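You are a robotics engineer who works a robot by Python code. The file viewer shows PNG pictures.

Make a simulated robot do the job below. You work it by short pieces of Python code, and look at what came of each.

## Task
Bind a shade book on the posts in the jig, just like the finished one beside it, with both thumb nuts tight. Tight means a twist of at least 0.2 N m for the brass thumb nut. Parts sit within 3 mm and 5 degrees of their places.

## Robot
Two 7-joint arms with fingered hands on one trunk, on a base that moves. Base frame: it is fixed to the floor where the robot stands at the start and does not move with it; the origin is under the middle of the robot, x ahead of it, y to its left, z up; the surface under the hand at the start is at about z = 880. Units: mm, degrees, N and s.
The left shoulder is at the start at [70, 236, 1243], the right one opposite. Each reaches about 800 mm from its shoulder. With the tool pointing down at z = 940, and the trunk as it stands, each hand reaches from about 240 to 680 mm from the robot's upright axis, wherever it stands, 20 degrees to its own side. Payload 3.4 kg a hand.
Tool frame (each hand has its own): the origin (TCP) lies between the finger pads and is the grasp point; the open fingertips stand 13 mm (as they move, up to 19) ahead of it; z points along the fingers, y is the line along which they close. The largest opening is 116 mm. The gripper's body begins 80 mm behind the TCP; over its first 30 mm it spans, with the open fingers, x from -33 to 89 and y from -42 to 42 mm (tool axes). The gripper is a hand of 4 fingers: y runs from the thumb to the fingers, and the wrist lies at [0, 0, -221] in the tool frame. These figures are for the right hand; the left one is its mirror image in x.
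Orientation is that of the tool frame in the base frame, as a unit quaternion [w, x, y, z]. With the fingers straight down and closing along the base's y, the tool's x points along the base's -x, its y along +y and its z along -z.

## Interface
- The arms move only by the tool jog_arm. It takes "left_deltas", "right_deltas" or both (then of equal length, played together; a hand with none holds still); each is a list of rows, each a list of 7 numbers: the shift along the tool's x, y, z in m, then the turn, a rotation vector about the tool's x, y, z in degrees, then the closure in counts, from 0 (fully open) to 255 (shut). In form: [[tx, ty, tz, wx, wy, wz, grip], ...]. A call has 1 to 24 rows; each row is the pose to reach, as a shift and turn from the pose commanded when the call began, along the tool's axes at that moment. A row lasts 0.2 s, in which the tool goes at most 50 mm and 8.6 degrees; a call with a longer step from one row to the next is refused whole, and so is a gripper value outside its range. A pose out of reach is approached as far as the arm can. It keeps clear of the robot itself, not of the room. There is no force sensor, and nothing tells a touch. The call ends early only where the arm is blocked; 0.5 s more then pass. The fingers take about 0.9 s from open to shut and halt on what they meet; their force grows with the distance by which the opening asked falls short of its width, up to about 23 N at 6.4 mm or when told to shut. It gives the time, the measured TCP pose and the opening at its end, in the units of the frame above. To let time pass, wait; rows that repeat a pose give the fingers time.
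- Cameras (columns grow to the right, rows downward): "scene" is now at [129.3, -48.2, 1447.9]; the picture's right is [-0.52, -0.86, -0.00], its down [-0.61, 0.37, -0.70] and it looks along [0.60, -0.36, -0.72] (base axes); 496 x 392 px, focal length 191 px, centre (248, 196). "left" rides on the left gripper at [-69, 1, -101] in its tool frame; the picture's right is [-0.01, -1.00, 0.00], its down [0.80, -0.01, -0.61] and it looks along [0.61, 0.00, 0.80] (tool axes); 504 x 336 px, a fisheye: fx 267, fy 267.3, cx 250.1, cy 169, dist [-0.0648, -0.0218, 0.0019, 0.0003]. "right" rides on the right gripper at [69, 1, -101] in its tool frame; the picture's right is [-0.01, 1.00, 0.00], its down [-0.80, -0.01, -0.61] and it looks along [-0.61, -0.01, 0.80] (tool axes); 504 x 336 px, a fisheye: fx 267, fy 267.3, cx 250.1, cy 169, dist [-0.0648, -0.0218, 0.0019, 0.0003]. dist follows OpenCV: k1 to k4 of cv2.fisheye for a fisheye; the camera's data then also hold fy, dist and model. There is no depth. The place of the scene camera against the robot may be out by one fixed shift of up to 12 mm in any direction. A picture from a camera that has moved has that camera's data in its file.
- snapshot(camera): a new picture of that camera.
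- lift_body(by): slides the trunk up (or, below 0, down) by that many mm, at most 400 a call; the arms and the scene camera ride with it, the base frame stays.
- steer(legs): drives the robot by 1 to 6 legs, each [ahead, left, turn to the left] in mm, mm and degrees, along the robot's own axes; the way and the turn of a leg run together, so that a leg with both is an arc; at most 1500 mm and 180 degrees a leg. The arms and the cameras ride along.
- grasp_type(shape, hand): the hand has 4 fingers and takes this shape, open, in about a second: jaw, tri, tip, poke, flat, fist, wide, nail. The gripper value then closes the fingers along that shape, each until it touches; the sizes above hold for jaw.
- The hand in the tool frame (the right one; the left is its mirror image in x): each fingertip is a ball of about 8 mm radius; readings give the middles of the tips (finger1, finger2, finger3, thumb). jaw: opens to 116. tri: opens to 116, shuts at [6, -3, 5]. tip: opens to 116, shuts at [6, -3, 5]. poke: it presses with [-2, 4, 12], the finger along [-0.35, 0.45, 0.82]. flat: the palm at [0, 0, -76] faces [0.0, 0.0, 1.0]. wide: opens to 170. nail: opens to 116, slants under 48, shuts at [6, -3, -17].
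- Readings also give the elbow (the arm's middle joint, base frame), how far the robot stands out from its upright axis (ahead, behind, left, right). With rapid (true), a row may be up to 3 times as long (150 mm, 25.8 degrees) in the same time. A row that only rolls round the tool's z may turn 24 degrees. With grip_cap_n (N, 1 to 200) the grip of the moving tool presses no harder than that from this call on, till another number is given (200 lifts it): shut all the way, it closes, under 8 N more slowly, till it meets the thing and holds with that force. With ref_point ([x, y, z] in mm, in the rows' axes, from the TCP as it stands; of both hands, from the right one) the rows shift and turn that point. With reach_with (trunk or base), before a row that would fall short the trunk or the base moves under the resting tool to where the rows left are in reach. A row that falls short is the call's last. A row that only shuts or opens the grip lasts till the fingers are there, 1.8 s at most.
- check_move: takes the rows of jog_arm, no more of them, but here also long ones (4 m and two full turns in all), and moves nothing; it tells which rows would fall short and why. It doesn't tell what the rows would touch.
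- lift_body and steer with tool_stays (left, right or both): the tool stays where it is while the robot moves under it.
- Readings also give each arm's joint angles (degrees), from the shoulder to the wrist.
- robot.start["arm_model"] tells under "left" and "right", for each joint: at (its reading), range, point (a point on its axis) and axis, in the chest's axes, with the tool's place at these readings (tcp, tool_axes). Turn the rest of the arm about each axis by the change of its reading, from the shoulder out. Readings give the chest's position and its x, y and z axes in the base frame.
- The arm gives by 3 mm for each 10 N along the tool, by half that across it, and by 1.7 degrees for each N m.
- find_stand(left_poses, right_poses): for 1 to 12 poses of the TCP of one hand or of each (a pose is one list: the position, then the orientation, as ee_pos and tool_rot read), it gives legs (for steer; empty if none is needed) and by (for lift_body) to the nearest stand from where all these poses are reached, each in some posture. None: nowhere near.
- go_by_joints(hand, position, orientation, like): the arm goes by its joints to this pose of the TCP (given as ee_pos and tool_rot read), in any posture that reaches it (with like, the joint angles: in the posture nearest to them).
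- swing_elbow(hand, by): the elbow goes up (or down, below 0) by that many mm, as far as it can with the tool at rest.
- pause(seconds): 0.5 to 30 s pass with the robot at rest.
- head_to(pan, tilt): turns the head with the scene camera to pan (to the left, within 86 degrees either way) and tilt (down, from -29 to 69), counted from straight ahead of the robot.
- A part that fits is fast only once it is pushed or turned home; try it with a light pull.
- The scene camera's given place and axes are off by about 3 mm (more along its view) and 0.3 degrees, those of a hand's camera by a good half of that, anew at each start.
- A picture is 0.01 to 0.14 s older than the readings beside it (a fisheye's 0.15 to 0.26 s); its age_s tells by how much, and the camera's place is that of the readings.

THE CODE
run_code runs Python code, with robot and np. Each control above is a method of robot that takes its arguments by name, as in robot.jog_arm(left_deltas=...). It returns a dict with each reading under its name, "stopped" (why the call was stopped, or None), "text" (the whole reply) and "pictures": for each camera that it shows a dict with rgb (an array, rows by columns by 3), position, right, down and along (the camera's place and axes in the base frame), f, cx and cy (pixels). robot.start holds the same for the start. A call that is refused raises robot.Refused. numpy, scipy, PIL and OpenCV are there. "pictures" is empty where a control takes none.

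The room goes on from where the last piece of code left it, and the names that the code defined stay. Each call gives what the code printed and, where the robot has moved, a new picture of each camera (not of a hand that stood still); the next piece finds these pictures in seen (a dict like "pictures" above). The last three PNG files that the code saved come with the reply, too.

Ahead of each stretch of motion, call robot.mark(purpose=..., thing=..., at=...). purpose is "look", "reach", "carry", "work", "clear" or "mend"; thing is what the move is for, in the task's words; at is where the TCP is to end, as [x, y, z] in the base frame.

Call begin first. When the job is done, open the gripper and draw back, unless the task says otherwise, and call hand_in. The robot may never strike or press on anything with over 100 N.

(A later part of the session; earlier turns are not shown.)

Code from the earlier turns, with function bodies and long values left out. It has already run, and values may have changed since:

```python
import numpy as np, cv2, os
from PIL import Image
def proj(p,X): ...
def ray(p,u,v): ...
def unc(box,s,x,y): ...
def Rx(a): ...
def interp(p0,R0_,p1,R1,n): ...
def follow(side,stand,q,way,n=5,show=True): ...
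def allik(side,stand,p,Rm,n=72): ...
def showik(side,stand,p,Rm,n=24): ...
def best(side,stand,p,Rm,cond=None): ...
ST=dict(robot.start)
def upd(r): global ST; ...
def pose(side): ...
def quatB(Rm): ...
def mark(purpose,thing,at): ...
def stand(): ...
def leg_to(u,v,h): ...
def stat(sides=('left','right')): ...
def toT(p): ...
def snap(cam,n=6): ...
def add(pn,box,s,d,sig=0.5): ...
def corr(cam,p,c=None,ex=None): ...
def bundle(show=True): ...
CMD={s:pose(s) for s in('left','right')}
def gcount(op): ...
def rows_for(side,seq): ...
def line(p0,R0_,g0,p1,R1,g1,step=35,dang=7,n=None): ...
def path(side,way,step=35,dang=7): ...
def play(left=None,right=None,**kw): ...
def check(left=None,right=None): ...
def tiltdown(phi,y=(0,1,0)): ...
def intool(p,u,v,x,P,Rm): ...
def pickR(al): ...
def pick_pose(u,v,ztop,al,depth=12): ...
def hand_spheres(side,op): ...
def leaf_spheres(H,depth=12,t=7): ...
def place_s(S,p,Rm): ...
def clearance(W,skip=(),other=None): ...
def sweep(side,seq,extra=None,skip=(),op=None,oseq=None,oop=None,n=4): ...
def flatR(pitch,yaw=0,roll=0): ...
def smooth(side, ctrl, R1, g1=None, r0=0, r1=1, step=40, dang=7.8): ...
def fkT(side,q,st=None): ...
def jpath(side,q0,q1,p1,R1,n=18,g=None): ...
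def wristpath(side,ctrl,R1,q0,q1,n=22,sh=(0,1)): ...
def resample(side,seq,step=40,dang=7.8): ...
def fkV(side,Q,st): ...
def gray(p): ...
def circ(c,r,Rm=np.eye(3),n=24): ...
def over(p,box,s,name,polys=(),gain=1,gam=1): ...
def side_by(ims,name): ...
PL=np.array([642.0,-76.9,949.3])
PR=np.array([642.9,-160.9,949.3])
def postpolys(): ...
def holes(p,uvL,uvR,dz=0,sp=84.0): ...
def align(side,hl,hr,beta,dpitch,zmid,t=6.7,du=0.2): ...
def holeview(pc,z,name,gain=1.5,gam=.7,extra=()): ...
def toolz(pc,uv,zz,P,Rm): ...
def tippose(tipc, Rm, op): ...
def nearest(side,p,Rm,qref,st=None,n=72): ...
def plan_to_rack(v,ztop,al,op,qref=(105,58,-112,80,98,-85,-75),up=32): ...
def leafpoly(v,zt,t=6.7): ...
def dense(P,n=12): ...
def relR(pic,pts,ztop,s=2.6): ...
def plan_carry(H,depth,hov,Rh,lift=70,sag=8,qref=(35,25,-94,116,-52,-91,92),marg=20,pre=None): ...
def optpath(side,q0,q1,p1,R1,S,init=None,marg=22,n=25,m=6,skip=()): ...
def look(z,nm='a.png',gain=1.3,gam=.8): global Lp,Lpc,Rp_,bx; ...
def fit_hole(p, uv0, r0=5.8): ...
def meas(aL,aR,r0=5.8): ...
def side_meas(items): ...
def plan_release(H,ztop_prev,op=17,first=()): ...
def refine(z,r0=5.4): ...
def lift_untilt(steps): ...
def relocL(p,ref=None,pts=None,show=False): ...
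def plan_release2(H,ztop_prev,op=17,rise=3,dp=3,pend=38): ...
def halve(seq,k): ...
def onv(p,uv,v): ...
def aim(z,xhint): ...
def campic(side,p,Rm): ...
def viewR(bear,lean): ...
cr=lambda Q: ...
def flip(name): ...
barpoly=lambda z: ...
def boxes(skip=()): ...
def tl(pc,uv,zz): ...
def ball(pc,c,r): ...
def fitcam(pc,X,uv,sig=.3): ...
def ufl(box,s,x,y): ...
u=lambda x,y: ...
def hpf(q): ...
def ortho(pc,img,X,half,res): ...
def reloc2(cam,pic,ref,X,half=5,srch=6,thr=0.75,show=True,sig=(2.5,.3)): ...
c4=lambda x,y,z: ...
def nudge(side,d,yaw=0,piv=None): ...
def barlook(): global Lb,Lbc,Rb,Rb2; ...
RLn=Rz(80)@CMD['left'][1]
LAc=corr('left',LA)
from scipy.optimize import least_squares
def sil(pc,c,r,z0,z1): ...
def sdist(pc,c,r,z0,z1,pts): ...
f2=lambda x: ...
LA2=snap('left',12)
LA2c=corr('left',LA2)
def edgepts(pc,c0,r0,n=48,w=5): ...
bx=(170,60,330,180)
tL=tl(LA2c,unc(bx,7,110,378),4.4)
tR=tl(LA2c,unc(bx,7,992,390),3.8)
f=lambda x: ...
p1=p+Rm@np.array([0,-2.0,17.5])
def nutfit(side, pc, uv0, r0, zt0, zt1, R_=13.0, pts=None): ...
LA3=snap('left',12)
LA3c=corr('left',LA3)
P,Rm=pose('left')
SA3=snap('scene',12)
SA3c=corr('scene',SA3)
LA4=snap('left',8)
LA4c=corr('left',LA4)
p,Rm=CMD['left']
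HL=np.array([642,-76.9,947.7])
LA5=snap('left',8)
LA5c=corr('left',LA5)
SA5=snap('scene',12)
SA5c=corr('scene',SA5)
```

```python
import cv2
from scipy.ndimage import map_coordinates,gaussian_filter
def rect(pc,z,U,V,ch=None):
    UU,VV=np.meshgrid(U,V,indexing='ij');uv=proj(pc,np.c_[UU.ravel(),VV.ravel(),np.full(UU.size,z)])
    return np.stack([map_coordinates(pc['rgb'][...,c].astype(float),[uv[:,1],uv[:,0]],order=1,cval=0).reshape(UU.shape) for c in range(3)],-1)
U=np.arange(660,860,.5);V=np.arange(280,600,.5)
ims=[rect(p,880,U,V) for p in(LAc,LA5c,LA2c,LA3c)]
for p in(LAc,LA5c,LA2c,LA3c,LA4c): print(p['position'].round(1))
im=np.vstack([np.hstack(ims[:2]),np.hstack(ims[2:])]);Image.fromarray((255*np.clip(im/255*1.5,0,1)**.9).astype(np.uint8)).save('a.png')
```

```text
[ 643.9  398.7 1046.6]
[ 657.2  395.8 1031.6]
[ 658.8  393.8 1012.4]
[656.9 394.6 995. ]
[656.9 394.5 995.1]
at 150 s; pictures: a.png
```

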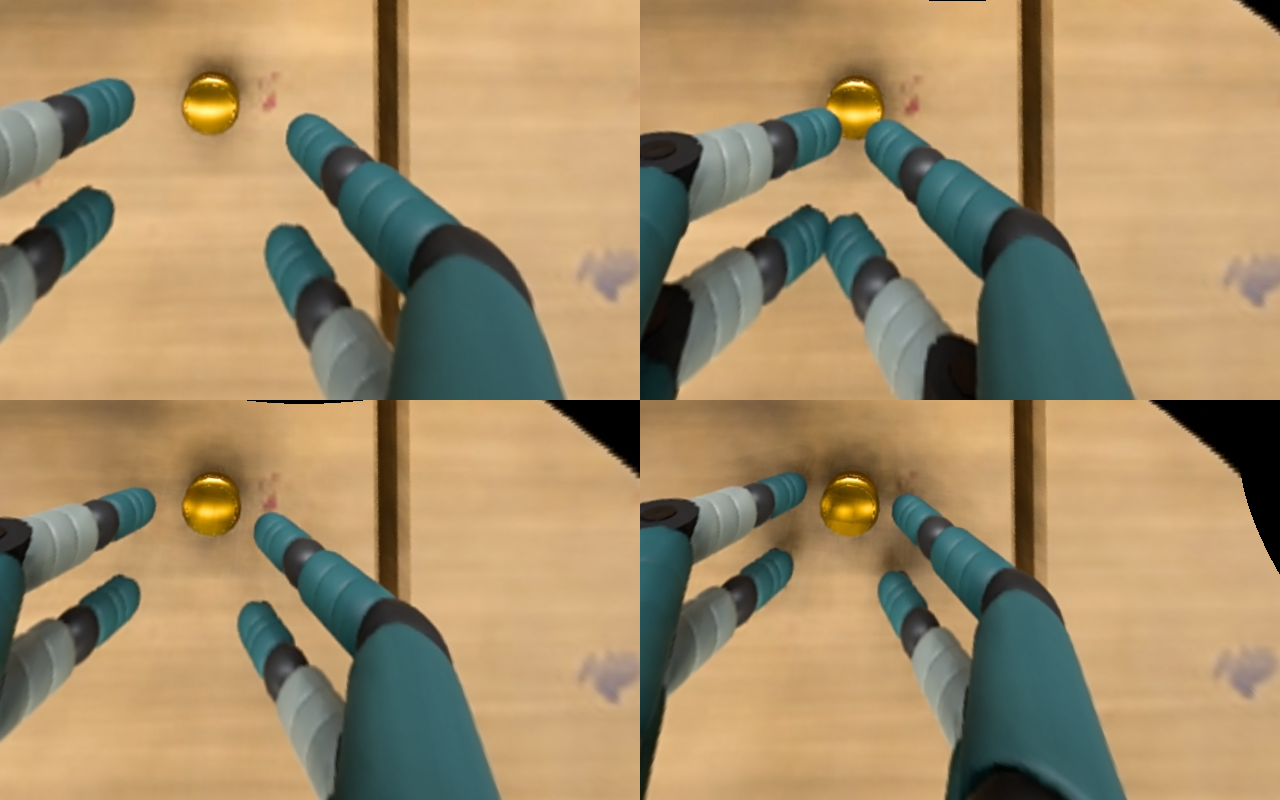

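```python
pics=[LAc,LA2c,LA3c,LA5c]
def feat(pc,X0,half=14,res=.4):
    U=X0[0]+np.arange(-half,half,res);V=X0[1]+np.arange(-half,half,res);return rect(pc,880,U,V)
def shift(pa,pb,X0,half=14,srch=6,res=.4,ch=lambda a:a[...,1]/(a[...,0]+1)):
    A=ch(feat(pa,X0,half,res)).astype(np.float32);Bm=ch(feat(pb,X0,half+srch,res)).astype(np.float32)
    m=cv2.matchTemplate(Bm,A,cv2.TM_CCOEFF_NORMED);i,j=np.unravel_index(m.argmax(),m.shape)
    def sub(a,b,c): return .5*(a-c)/(a-2*b+c)
    di=sub(*m[i-1:i+2,j]) if 0<i<m.shape[0]-1 else 0;dj=sub(*m[i,j-1:j+2]) if 0<j<m.shape[1]-1 else 0
    return (np.array([i+di,j+dj])*res-srch).round(2),m.max().round(2)
for pb in pics[1:]:
    print('red',shift(LAc,pb,(701,415),7),'purple',shift(LAc,pb,(796,582),17,ch=lambda a:a[...,2]/(a[...,0]+1)),'seam',shift(LAc,pb,(700,476),14,ch=lambda a:a[...,1]))
# nut widths on the plane z=880
for pc in pics+[LA4c]:
    U=np.arange(692,735,.1);V=np.arange(365,410,.1);a=rect(pc,880,U,V);b=a[...,2]/(a[...,0]+1)
    m=b<0.27;lab=cv2.connectedComponents(m.astype(np.uint8))[1];m=lab==lab[170,220]
    from scipy.ndimage import binary_fill_holes
    ii,jj=np.where(binary_fill_holes(m));print((U[ii.min()],U[ii.max()],V[jj.min()],V[jj.max()]),'len',(U[ii.max()]-U[ii.min()]).round(2),'wid',(V[jj.max()]-V[jj.min()]).round(2),pc['position'].round(1))
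ims=[rect(p,880,np.arange(690,735,.1),np.arange(362,410,.1)) for p in(LAc,LA5c,LA2c,LA3c)]
im=np.vstack([np.hstack(ims[:2]),np.hstack(ims[2:])]);Image.fromarray((255*np.clip(im/255*1.5,0,1)**.8).astype(np.uint8)).save('a.png')
```

```text
red (array([0.49, 0.16]), np.float32(0.97)) purple (array([0.92, 0.67]), np.float32(1.0)) seam (array([-1.2 , -0.12]), np.float32(0.99))
red (array([-1.76, -0.7 ]), np.float32(0.62)) purple (array([-1.3, -1.9]), np.float32(0.99)) seam (array([-1.4 , -1.92]), np.float32(0.99))
red (array([1.79, 1.26]), np.float32(0.95)) purple (array([2.79, 3.32]), np.float32(1.0)) seam (array([6., 2.]), np.float32(1.0))
(np.float64(695.2000000000007), np.float64(727.000000000008), np.float64(370.8000000000013), np.float64(399.3000000000078)) len 31.8 wid 28.5 [ 643.9  398.7 1046.6]
(np.float64(695.3000000000008), np.float64(728.1000000000082), np.float64(370.6000000000013), np.float64(400.200000000008)) len 32.8 wid 29.6 [ 658.8  393.8 1012.4]
(np.float64(694.4000000000005), np.float64(728.0000000000082), np.float64(369.70000000000107), np.float64(399.60000000000787)) len 33.6 wid 29.9 [656.9 394.6 995. ]
(np.float64(697.2000000000012), np.float64(729.6000000000085), np.float64(372.6000000000017), np.float64(402.10000000000844)) len 32.4 wid 29.5 [ 657.2  395.8 1031.6]
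(np.float64(695.3000000000008), np.float64(729.8000000000086), np.float64(369.500000000001), np.float64(399.4000000000078)) len 34.5 wid 29.9 [656.9 394.5 995.1]
at 150 s; pictures: a.png
```

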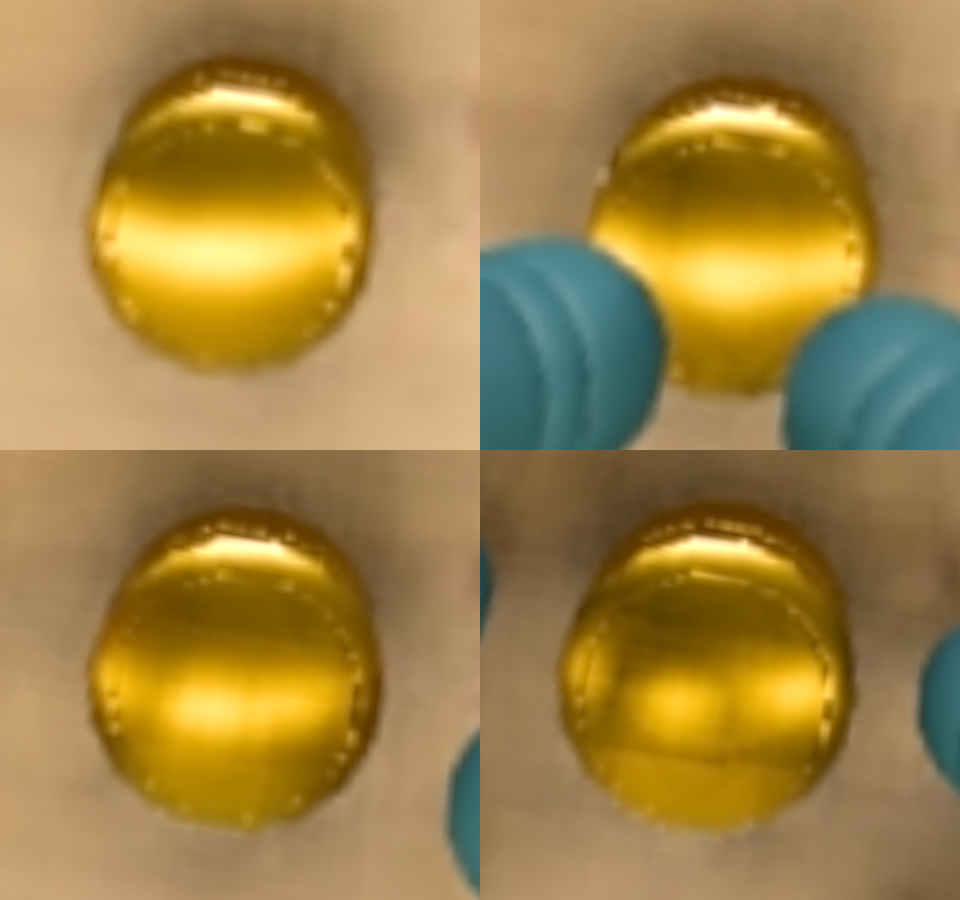

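```python
def toolcam(side,pic):
    q=campic(side,np.zeros(3),np.eye(3));q['rgb']=pic['rgb'];return corr(side,q)
def nut_tool(side,pic,uv0,r0,skipang=0,fixr=13.0,hh=10.7,w=5,mask=None):
    tc=toolcam(side,pic);e=edgepts(tc,np.array(uv0,float),r0,w=w);a=np.linspace(0,360,48,endpoint=False)
    if mask is not None: e=e[mask(a)]
    f=lambda x:sdist(tc,x[:2],fixr,x[2],x[2]+hh,e)
    o=least_squares(f,[-19,0,2],loss='soft_l1',f_scale=.4);return o.x,np.std(o.fun),tc
for nm,pc,uv,r0,mk in(('LA2',LA2,(252.9,97.4),27,None),('LA3',LA3,(250.4,113.4),30.5,None),('LA4',LA4,(251,116.3),31,lambda a:(np.abs(np.sin(np.radians(a)))>.45))):
    x,sd,tc=nut_tool('left',pc,uv,r0,mask=mk);print(nm,x.round(2),sd.round(2))
tc=toolcam('left',LA4)
def tipfit(tc,pts,z=4.5,r=None):
    def f(x):
        c=np.array([x[0],x[1],z])-tc['position'];d=np.linalg.norm(c)
        return [(np.arccos(ray(tc,*p)@c/d/np.linalg.norm(ray(tc,*p)))*d-(x[2] if r is None else r)) for p in pts]
    o=least_squares(f,[-19,0,8]);return o.x.round(2),o.fun.round(2)
b4=(170,60,330,210)
print(tipfit(tc,[unc(b4,6,*p) for p in((200,214),(250,222),(290,255),(308,305),(300,355),(275,392))]))
print(tipfit(tc,[unc(b4,6,*p) for p in((780,225),(730,233),(690,265),(672,315),(678,365),(705,402))]))
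print(tipfit(tc,[unc(b4,6,*p) for p in((285,618),(330,632),(360,670),(368,710),(358,750))]))
print(tipfit(tc,[unc(b4,6,*p) for p in((660,622),(615,635),(585,672),(575,712),(585,755))]))
x,sd,tc=nut_tool('left',LA4,(251,116.3),31,mask=lambda a:(np.abs(np.sin(np.radians(a)))>.45))
over(tc,(205,75,295,160),11,'a.png',[(circ([x[0],x[1],z],13),'red') for z in(x[2],x[2]+10.7)],gain=1.7,gam=.7)
```

```text
LA2 [-20.98  -1.04  16.28] 0.62
LA3 [-19.22   0.13   0.72] 0.33
LA4 [-18.19  -0.16   0.57] 0.39
(array([-45.17, -32.09,  52.51]), array([ 2.5 , -0.65, -2.46, -2.16, -0.02,  2.8 ]))
(array([-44.09,  32.3 ,  52.95]), array([ 2.48, -0.65, -2.46, -2.13, -0.1 ,  2.85]))
(array([-31.69, -46.73,  69.79]), array([ 1.42, -1.11, -1.63, -0.51,  1.84]))
(array([-30.39,  48.25,  69.56]), array([ 1.46, -1.1 , -1.64, -0.61,  1.89]))
at 150 s; pictures: a.png
```

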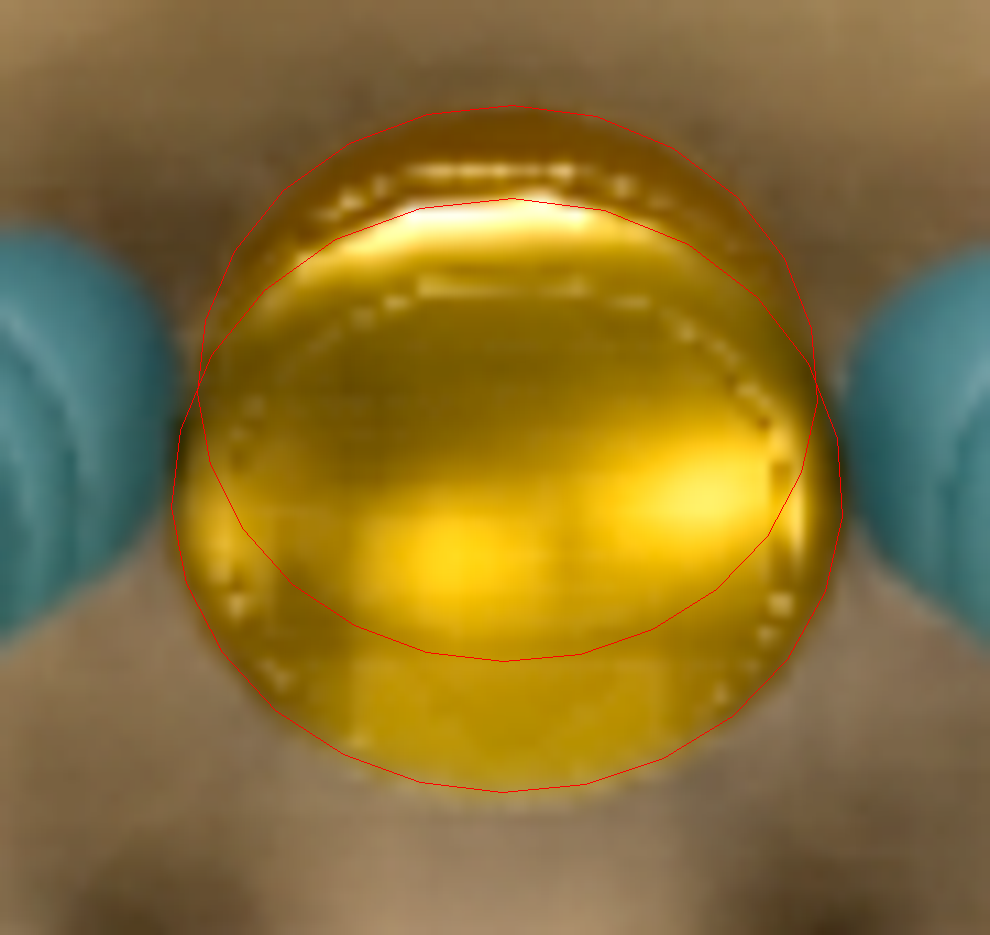

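```python
def tipfit(tc,pts,x0,z=4.5,r=None):
    def f(x):
        c=np.array([x[0],x[1],z])-tc['position'];d=np.linalg.norm(c)
        return [(np.arccos(ray(tc,*p)@c/d/np.linalg.norm(ray(tc,*p)))*d-(x[2] if r is None else r)) for p in pts]
    o=least_squares(f,[*x0,8]);return o.x.round(2),o.fun.round(2)
for r in(None,8,7.5):
    print(tipfit(tc,[unc(b4,6,*p) for p in((200,214),(250,222),(290,255),(308,305),(300,355),(275,392))],(-20,21),r=r))
    print(tipfit(tc,[unc(b4,6,*p) for p in((780,225),(730,233),(690,265),(672,315),(678,365),(705,402))],(-20,-21),r=r))
    print(tipfit(tc,[unc(b4,6,*p) for p in((285,618),(330,632),(360,670),(368,710),(358,750))],(18,17),r=r))
    print(tipfit(tc,[unc(b4,6,*p) for p in((660,622),(615,635),(585,672),(575,712),(585,755))],(18,-17),r=r))
```

```text
(array([-20.4 ,  20.43,   7.65]), array([-0.03,  0.04,  0.02, -0.03, -0.03,  0.03]))
(array([-20.17, -21.22,   7.63]), array([-0.01,  0.01,  0.02, -0.06,  0.05, -0.02]))
(array([16.14, 16.97,  7.62]), array([-0.04,  0.09, -0.04, -0.04,  0.03]))
(array([ 16.21, -15.94,   7.74]), array([-0.05,  0.11, -0.07, -0.02,  0.03]))
(array([-20.21,  20.86,   8.  ]), array([-0.21,  0.03,  0.11,  0.06, -0.06, -0.15]))
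(array([-19.98, -21.68,   8.  ]), array([-0.21,  0.01,  0.12,  0.03,  0.03, -0.21]))
(array([16.43, 17.38,  8.  ]), array([-0.15,  0.13,  0.04, -0.02, -0.08]))
(array([ 16.4 , -16.22,   8.  ]), array([-0.13,  0.14, -0.01, -0.01, -0.05]))
(array([-20.48,  20.25,   8.  ]), array([ 0.05,  0.04, -0.02, -0.06, -0.02,  0.11]))
(array([-20.24, -21.06,   8.  ]), array([ 0.06,  0.02, -0.01, -0.09,  0.06,  0.06]))
(array([16.05, 16.83,  8.  ]), array([-0.  ,  0.08, -0.07, -0.04,  0.08]))
(array([ 16.03, -15.67,   8.  ]), array([ 0.03,  0.09, -0.12, -0.04,  0.11]))
at 150 s; pictures: none, as the robot has not moved
```

```python
Pq=np.array([725.4,383.0,896.4]);Rq=RLn
tips=[(-19,28,4.3),(19,28,4.3),(19,-28,4.3),(-19,-28,4.3)]
nutc=Pq+Rq@np.array([-19.4,0.4,0])
bxs=(12,232,66,270)
im=over(SA3c,bxs,22,None,[(ball(SA3c,Pq+Rq@np.array(t),7.7),'red') for t in tips]+[(circ([*nutc[:2],z],13),'cyan') for z in(885,895.7)],gain=1.2,gam=.8)
im.save('a.png');over(SA3c,bxs,22,'b.png',gain=1.2,gam=.8)
print(SA3c['position'].round(1))
```

```text
[ 319.5 -131.8 1432.5]
at 150 s; pictures: a.png, b.png
```

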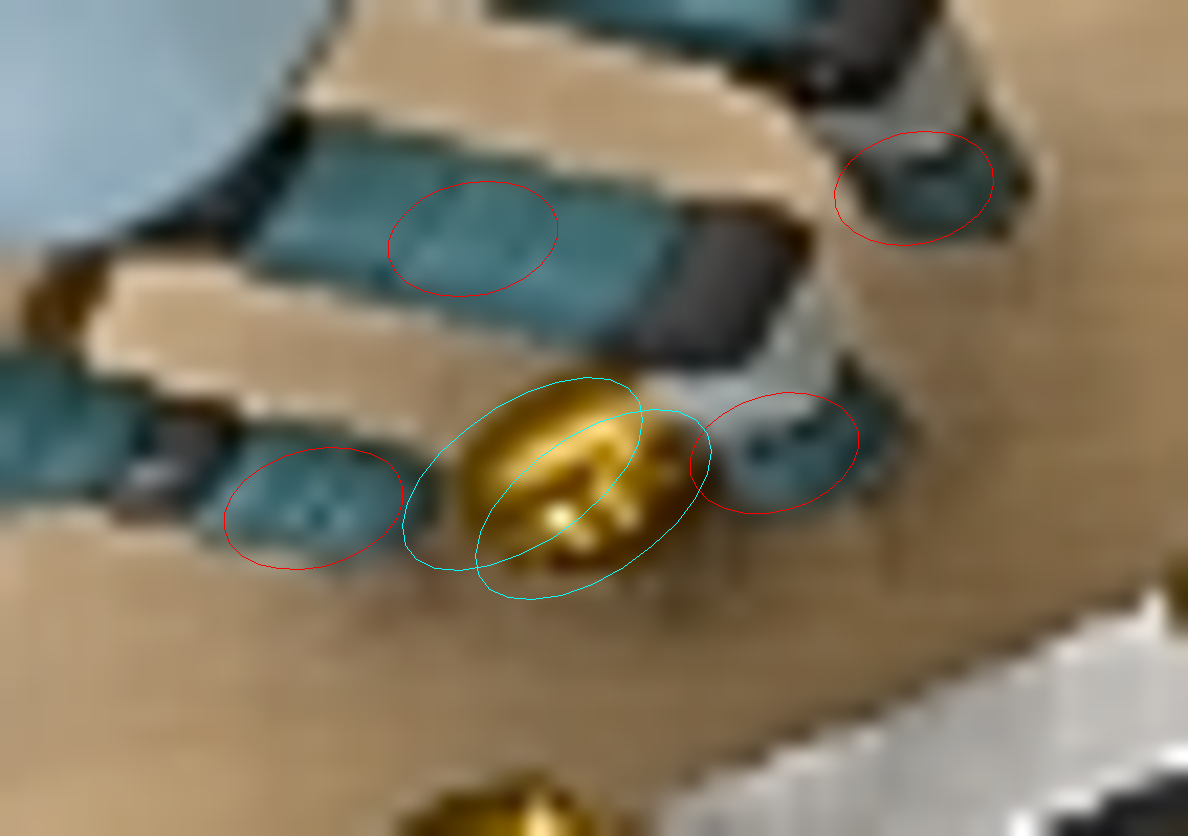

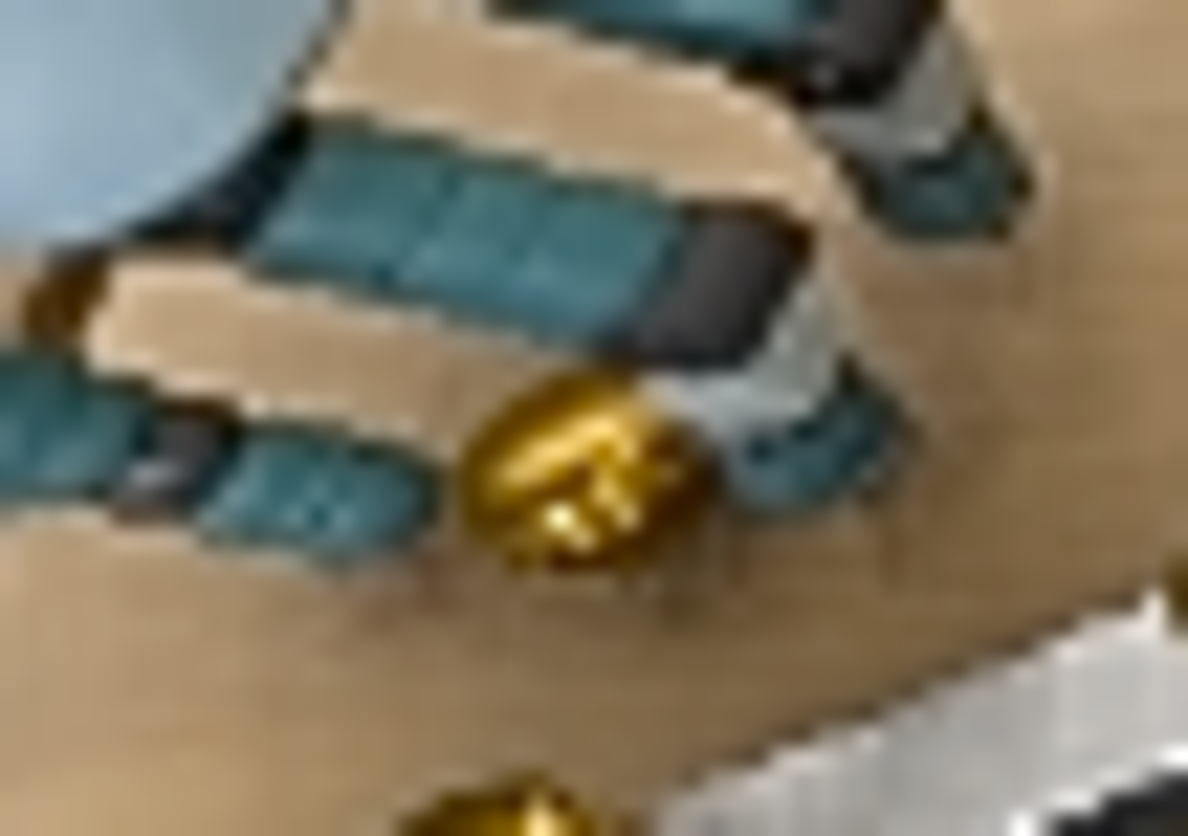

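```python
p,Rm=CMD['left']
pg=p+[0,0,-37]+Rm@np.array([0.5,-0.5,0])
mark('mend','brass thumb nut',pg)
g=gcount(38)
play(left=[(p+[0,0,-6],Rm,gcount(20)),(p+[0,0,-10],Rm,g),(p+[0,0,-14],Rm,g),(pg+[0,0,14],Rm,g),(pg+[0,0,6],Rm,g),(pg,Rm,g)],grip_cap_n=200)
print(ST['left_fingertips'],ST['left_opening'])
LA6=snap('left',8)
x,sd,tc=nut_tool('left',LA6,(250.4,113.4),30.5);print(x.round(2),sd)
over(tc,(170,60,330,210),6,'a.png',[(circ([x[0],x[1],z],13),'red') for z in(x[2],x[2]+10.7)],gain=1.7,gam=.7)
```

```text
left err [ 0.4  1.2 -1.7] [-0.24  0.09 -0.02] open 37.1
[[-18.6, 26.8, 5.2], [19.1, 27.5, 5.1], [18.9, -27.4, 4.5], [-18.4, -27.7, 4.6]] 37.1
[-19.58  -0.14   0.16] 0.30382591723125696
at 151 s; pictures: scene, left, a.png
```

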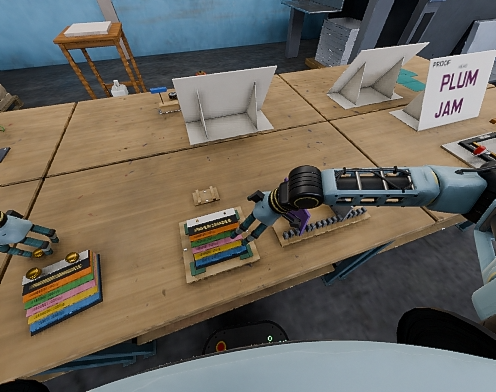

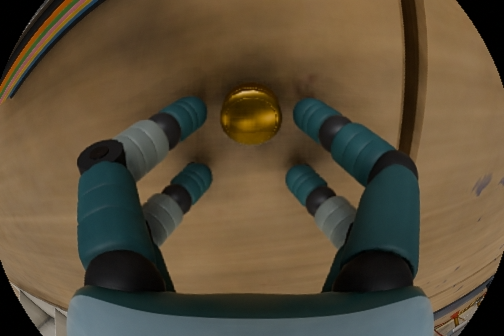

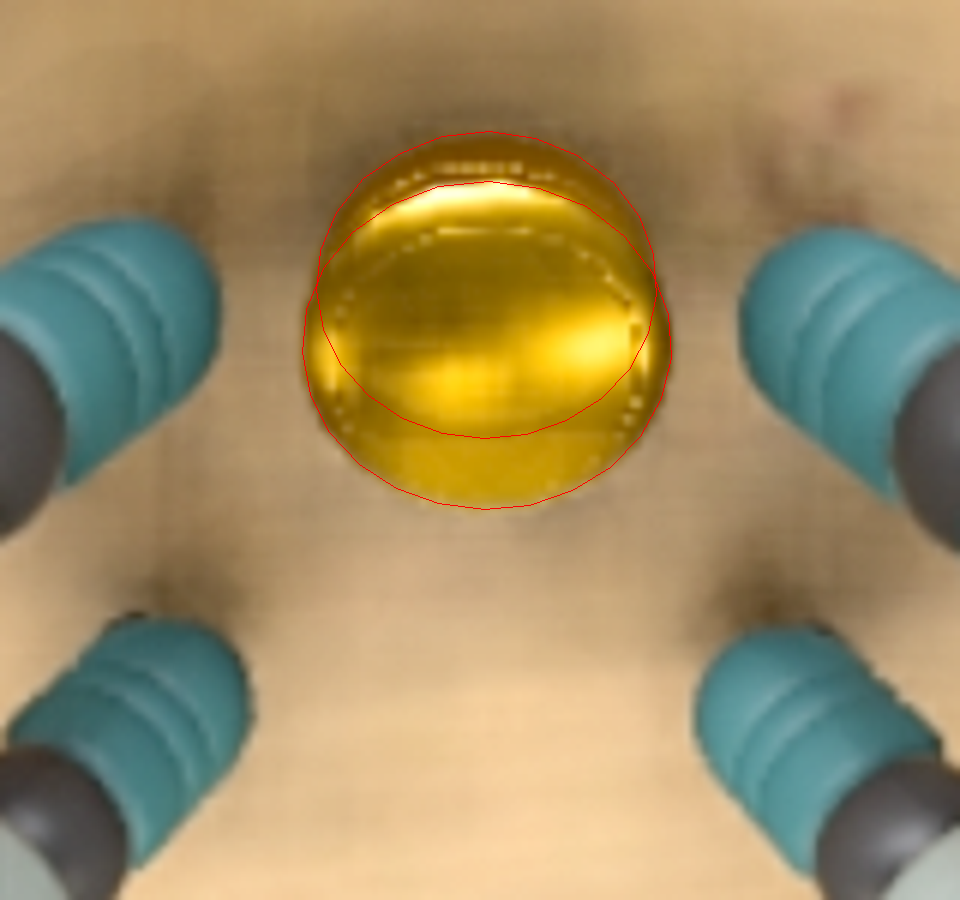

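```python
p,Rm=CMD['left']
r=play(left=[(p,Rm,255)]*4,grip_cap_n=200)
print(r['text'][:420])
LA7=snap('left',8)
mk=lambda a:(np.abs(np.sin(np.radians(a)))>.45)
x,sd,tc=nut_tool('left',LA7,(251,115),31,mask=mk);print(x.round(2),sd)
over(tc,(170,60,330,210),6,'a.png',[(circ([x[0],x[1],z],13),'red') for z in(x[2],x[2]+10.7)],gain=1.7,gam=.7)
```

```text
left err [-0.   1.4 -2.3] [-0.13  0.1  -0.02] open 15.0
t: 152.6
left_ee_pos: [814.8, 91.4, 893.2]
left_tool_rot: [0.001, 0.962, -0.273, -0.001]
left_opening: 15.0
left_shape: tri
left_fingertips: [[-18.8, 20.0, 4.9], [18.9, 7.8, 5.1], [19.0, -10.3, 5.0], [-19.0, -19.9, 5.2]]
left_joint angles: [74.6, 74.6, -95.1, 65.7, -85.3, 70.1, 80.0]
left_elbow: [537.5, 170.4, 1216.0]
right_ee_pos: [467.2, -420.2, 962.2]
right_tool_rot: [0.274, -0.253, 0.925, 0.075]
right_opening: 11
[-18.87   0.73  -0.32] 0.4603367036184058
at 153 s; pictures: scene, left, a.png
```

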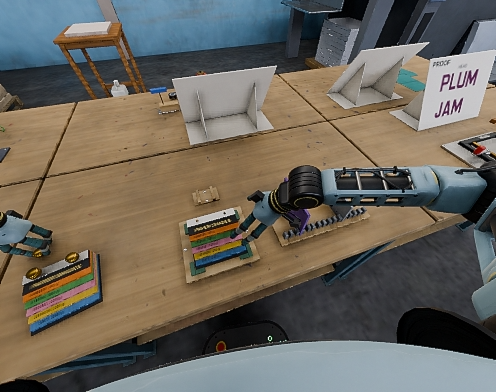

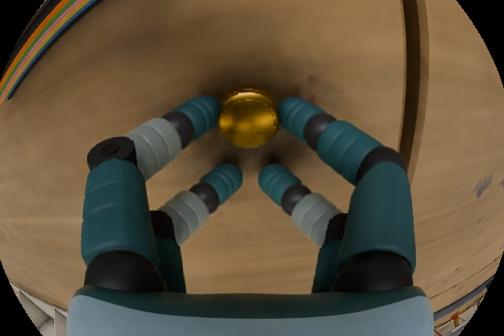

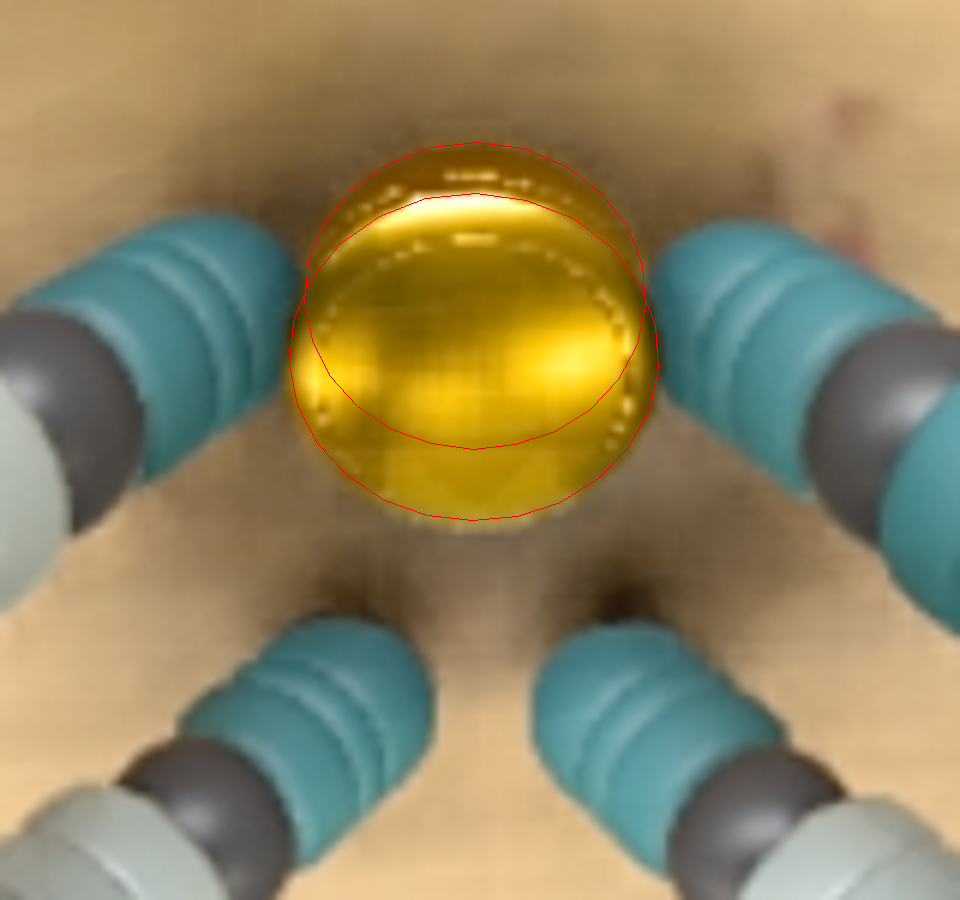

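```python
p,Rm=CMD['left']
mark('carry','brass thumb nut',HL+[19,-3,20])
play(left=[(p,Rm,255)]*2+path('left',[(p+[0,0,4],Rm,255,4),(p+[0,0,20],Rm,255,8),(p+[0,0,36],Rm,255,16)]))
print(ST['left_fingertips'],ST['left_opening'])
LA8=snap('left',8)
x,sd,tc=nut_tool('left',LA8,(249,116),31,mask=mk);print(x.round(2),sd)
over(tc,(170,60,330,210),6,'a.png',[(circ([x[0],x[1],z],13),'red') for z in(x[2],x[2]+10.7)],gain=1.4,gam=.8)
```

```text
left err [ 1.5  2.3 -1.5] [-0.11 -0.01 -0.02] open 15.4
[[-19.6, 19.0, 4.1], [18.5, 4.6, 3.0], [19.3, -6.0, 3.3], [-19.3, -16.8, 2.9]] 15.4
[-19.35   0.95  -3.33] 0.16055637803212292
at 154 s; pictures: scene, left, a.png
```

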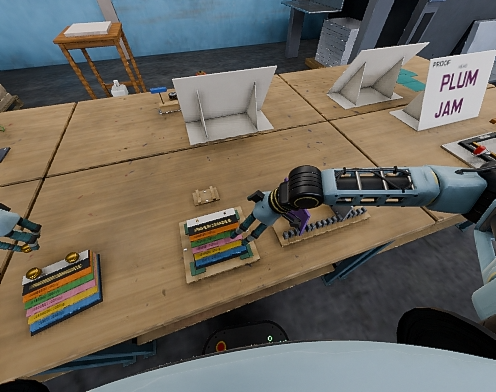

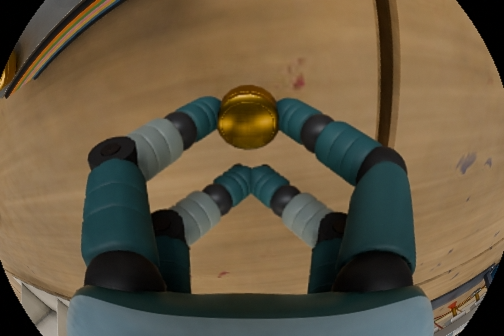

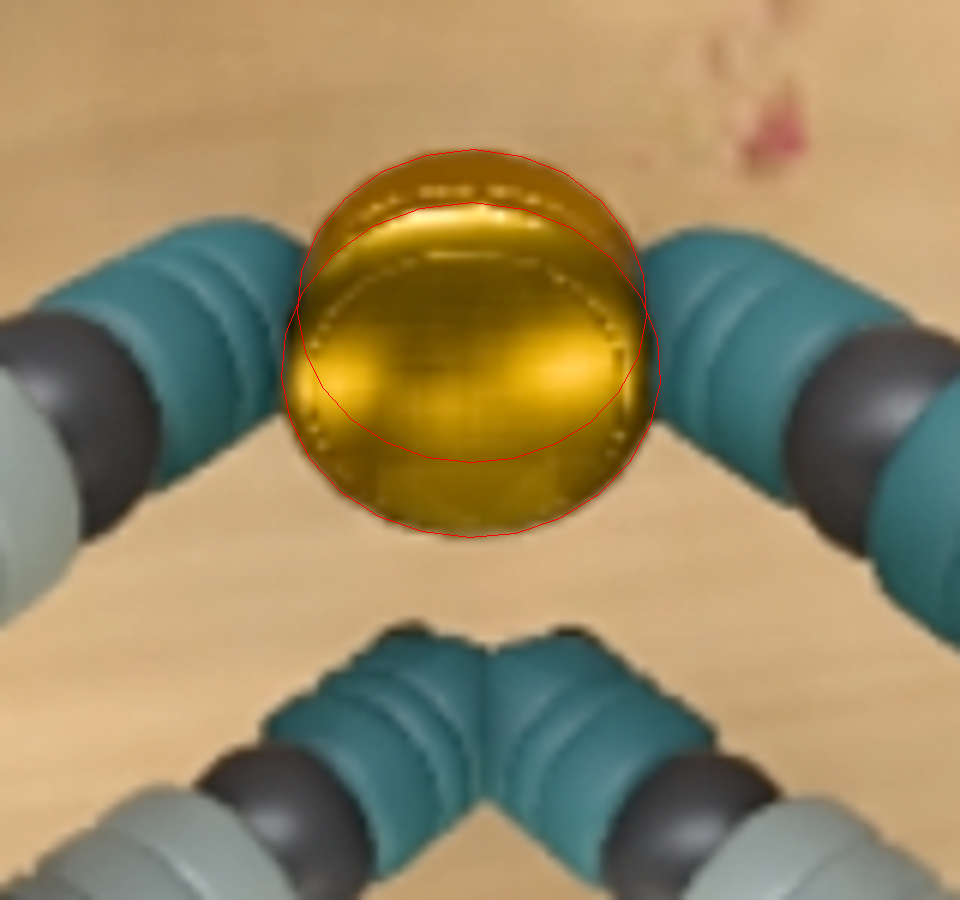

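```python
NT={'left':np.array([-19.35,0.95,12.4])}
nb=np.array([[-19.35,.95,2,14]])
tgt=np.array([659.0,-81.5,974.])
seq=smooth('left',[(735,370,1020),(690,-60,1040),tgt],RLn,255,step=40)
print(len(seq));sweep('left',seq,extra=nb,op=20,n=6)
r=robot.check_move(left_deltas=rows_for('left',seq));print(r['text'][:200])
if r['text'].startswith('every'):
    play(left=seq)
stat();print(ST['left_fingertips'],ST['left_opening'],ST["left joints allow a turn about the tool's z of"])
LB1=snap('left',8);RB1=snap('right',8)
x,sd,tc=nut_tool('left',LB1,(249,116),31,mask=mk);print(x.round(2),sd)
RB1c=corr('right',RB1)
over(RB1c,(215,150,325,250),10,'b.png',[(circ([*P[:2],z],3),'red') for P in(PL,PR) for z in(947.7,)]+[(np.array([PL+[0,0,30],PL-[0,0,11]]),'cyan')],gain=1.3,gam=.7);flip('b.png')
over(corr('left',LB1),(0,0,504,336),2.5,'a.png',[(circ([*P[:2],z],3),'red') for P in(PL,PR) for z in(947.7,937)],gain=1.3,gam=.8)
```

```text
13
clear: [('pL', (8.0, 12)), ('st5', (25.0, 12)), ('st4', (30.1, 12)), ('st3', (36.6, 12)), ('book', (37.8, 0)), ('st2', (43.2, 12))]
every row is in reach
left fingertips at the last pose, as now bent (base frame): [[560.0, -320.0, 969.0], [600.0, -328.0, 970.0], [605.0, -319.0, 970.0], [578.0, -290.0, 970.0]]
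left err [ 2.8  4.2 -1.4] [-0.11 -0.01 -0.02] open 15.4
t 158.2 stand [ 190.  -100.7   -9.8 1245.3]
left [661.8 -77.3 972.6] x [ 0.98 -0.18  0.  ] z [ 0. -0. -1.] open 15.4 q [85.7, 34.8, -93.6, 100.9, -94.7, 84.6, 155.9] elbow [ 560.  210. 1228.]
right [ 590.  -220.9  961.6] x [-0.52 -0.66 -0.55] z [ 0.33  0.43 -0.84] open 116.0 q [76.7, 53.7, -96.0, 127.0, 64.0, -49.5, -72.9] elbow [ 362. -577. 1201.]
[[-19.6, 19.0, 4.1], [18.5, 4.6, 3.0], [19.3, -6.0, 3.3], [-19.3, -16.8, 2.9]] 15.4 [320.0, -10.0]
[-19.13   1.05  -3.33] 0.6072824395765155
at 158 s; pictures: scene, left, b.png, a.png
```

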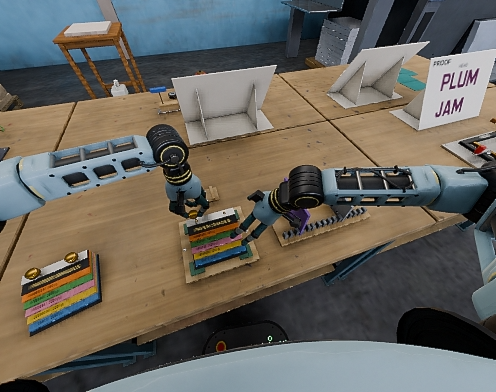

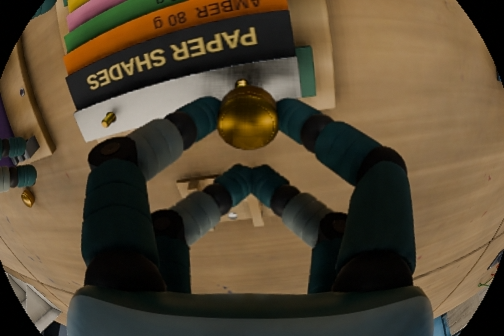

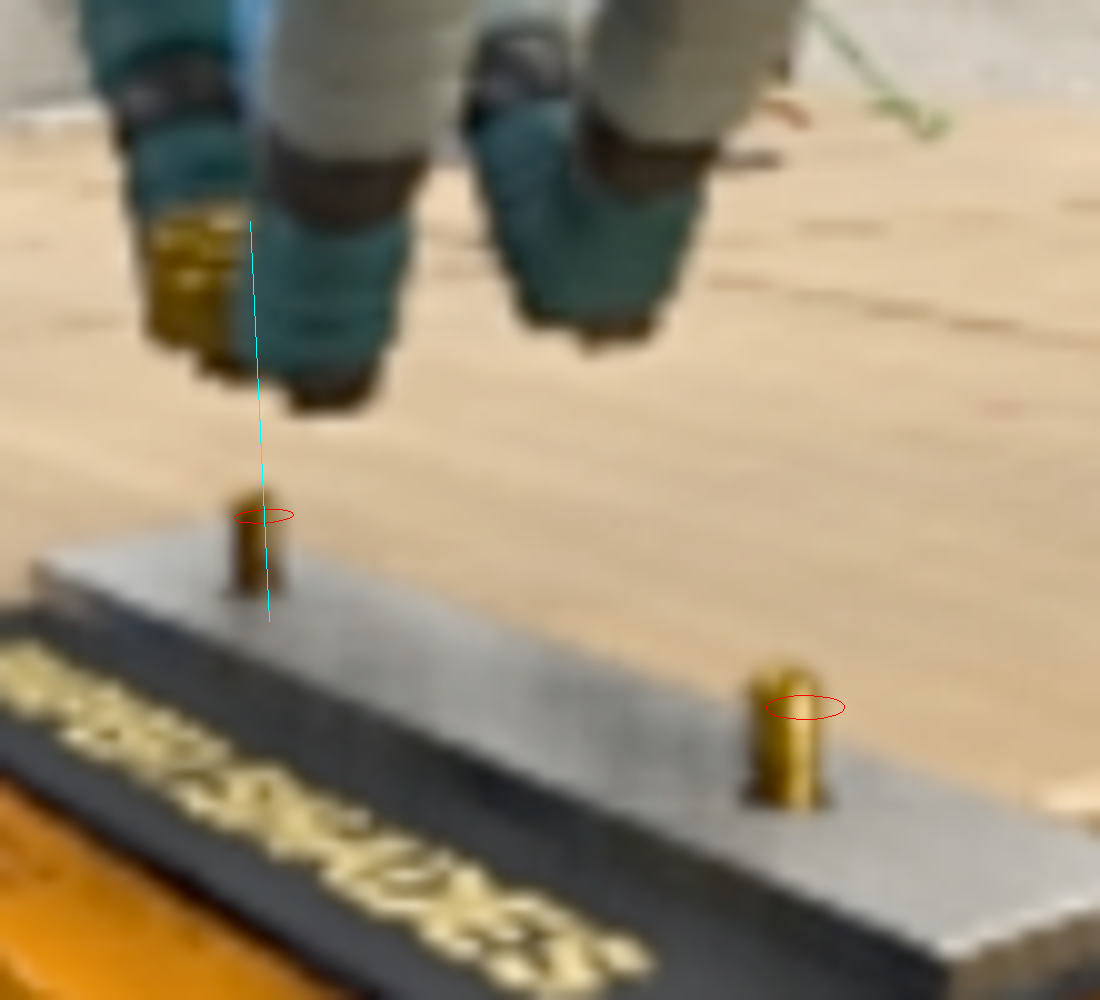

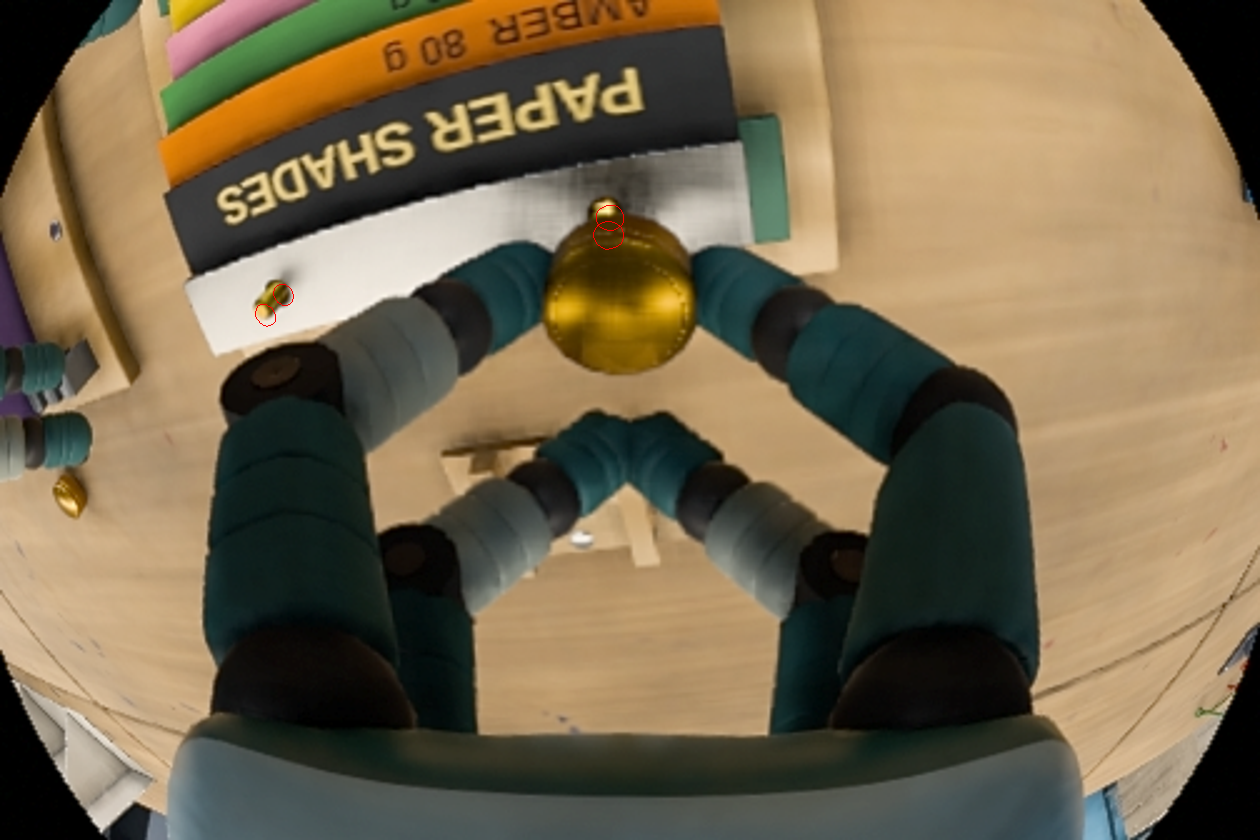

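```python
LB1=snap('left',14);RB1=snap('right',14);tc=toolcam('left',LB1)
bA=(222,68,266,102);over(tc,bA,26,'a.png',gain=1.6,gam=.7)
bB=(92,102,128,138);over(tc,bB,26,'c.png',gain=1.2,gam=.9)
RB1c=corr('right',RB1);bR=(275,183,320,236);over(RB1c,bR,20,'b.png',gain=1.6,gam=.65);flip('b.png')
```

```text
at 158 s; pictures: a.png, c.png, b.png
```

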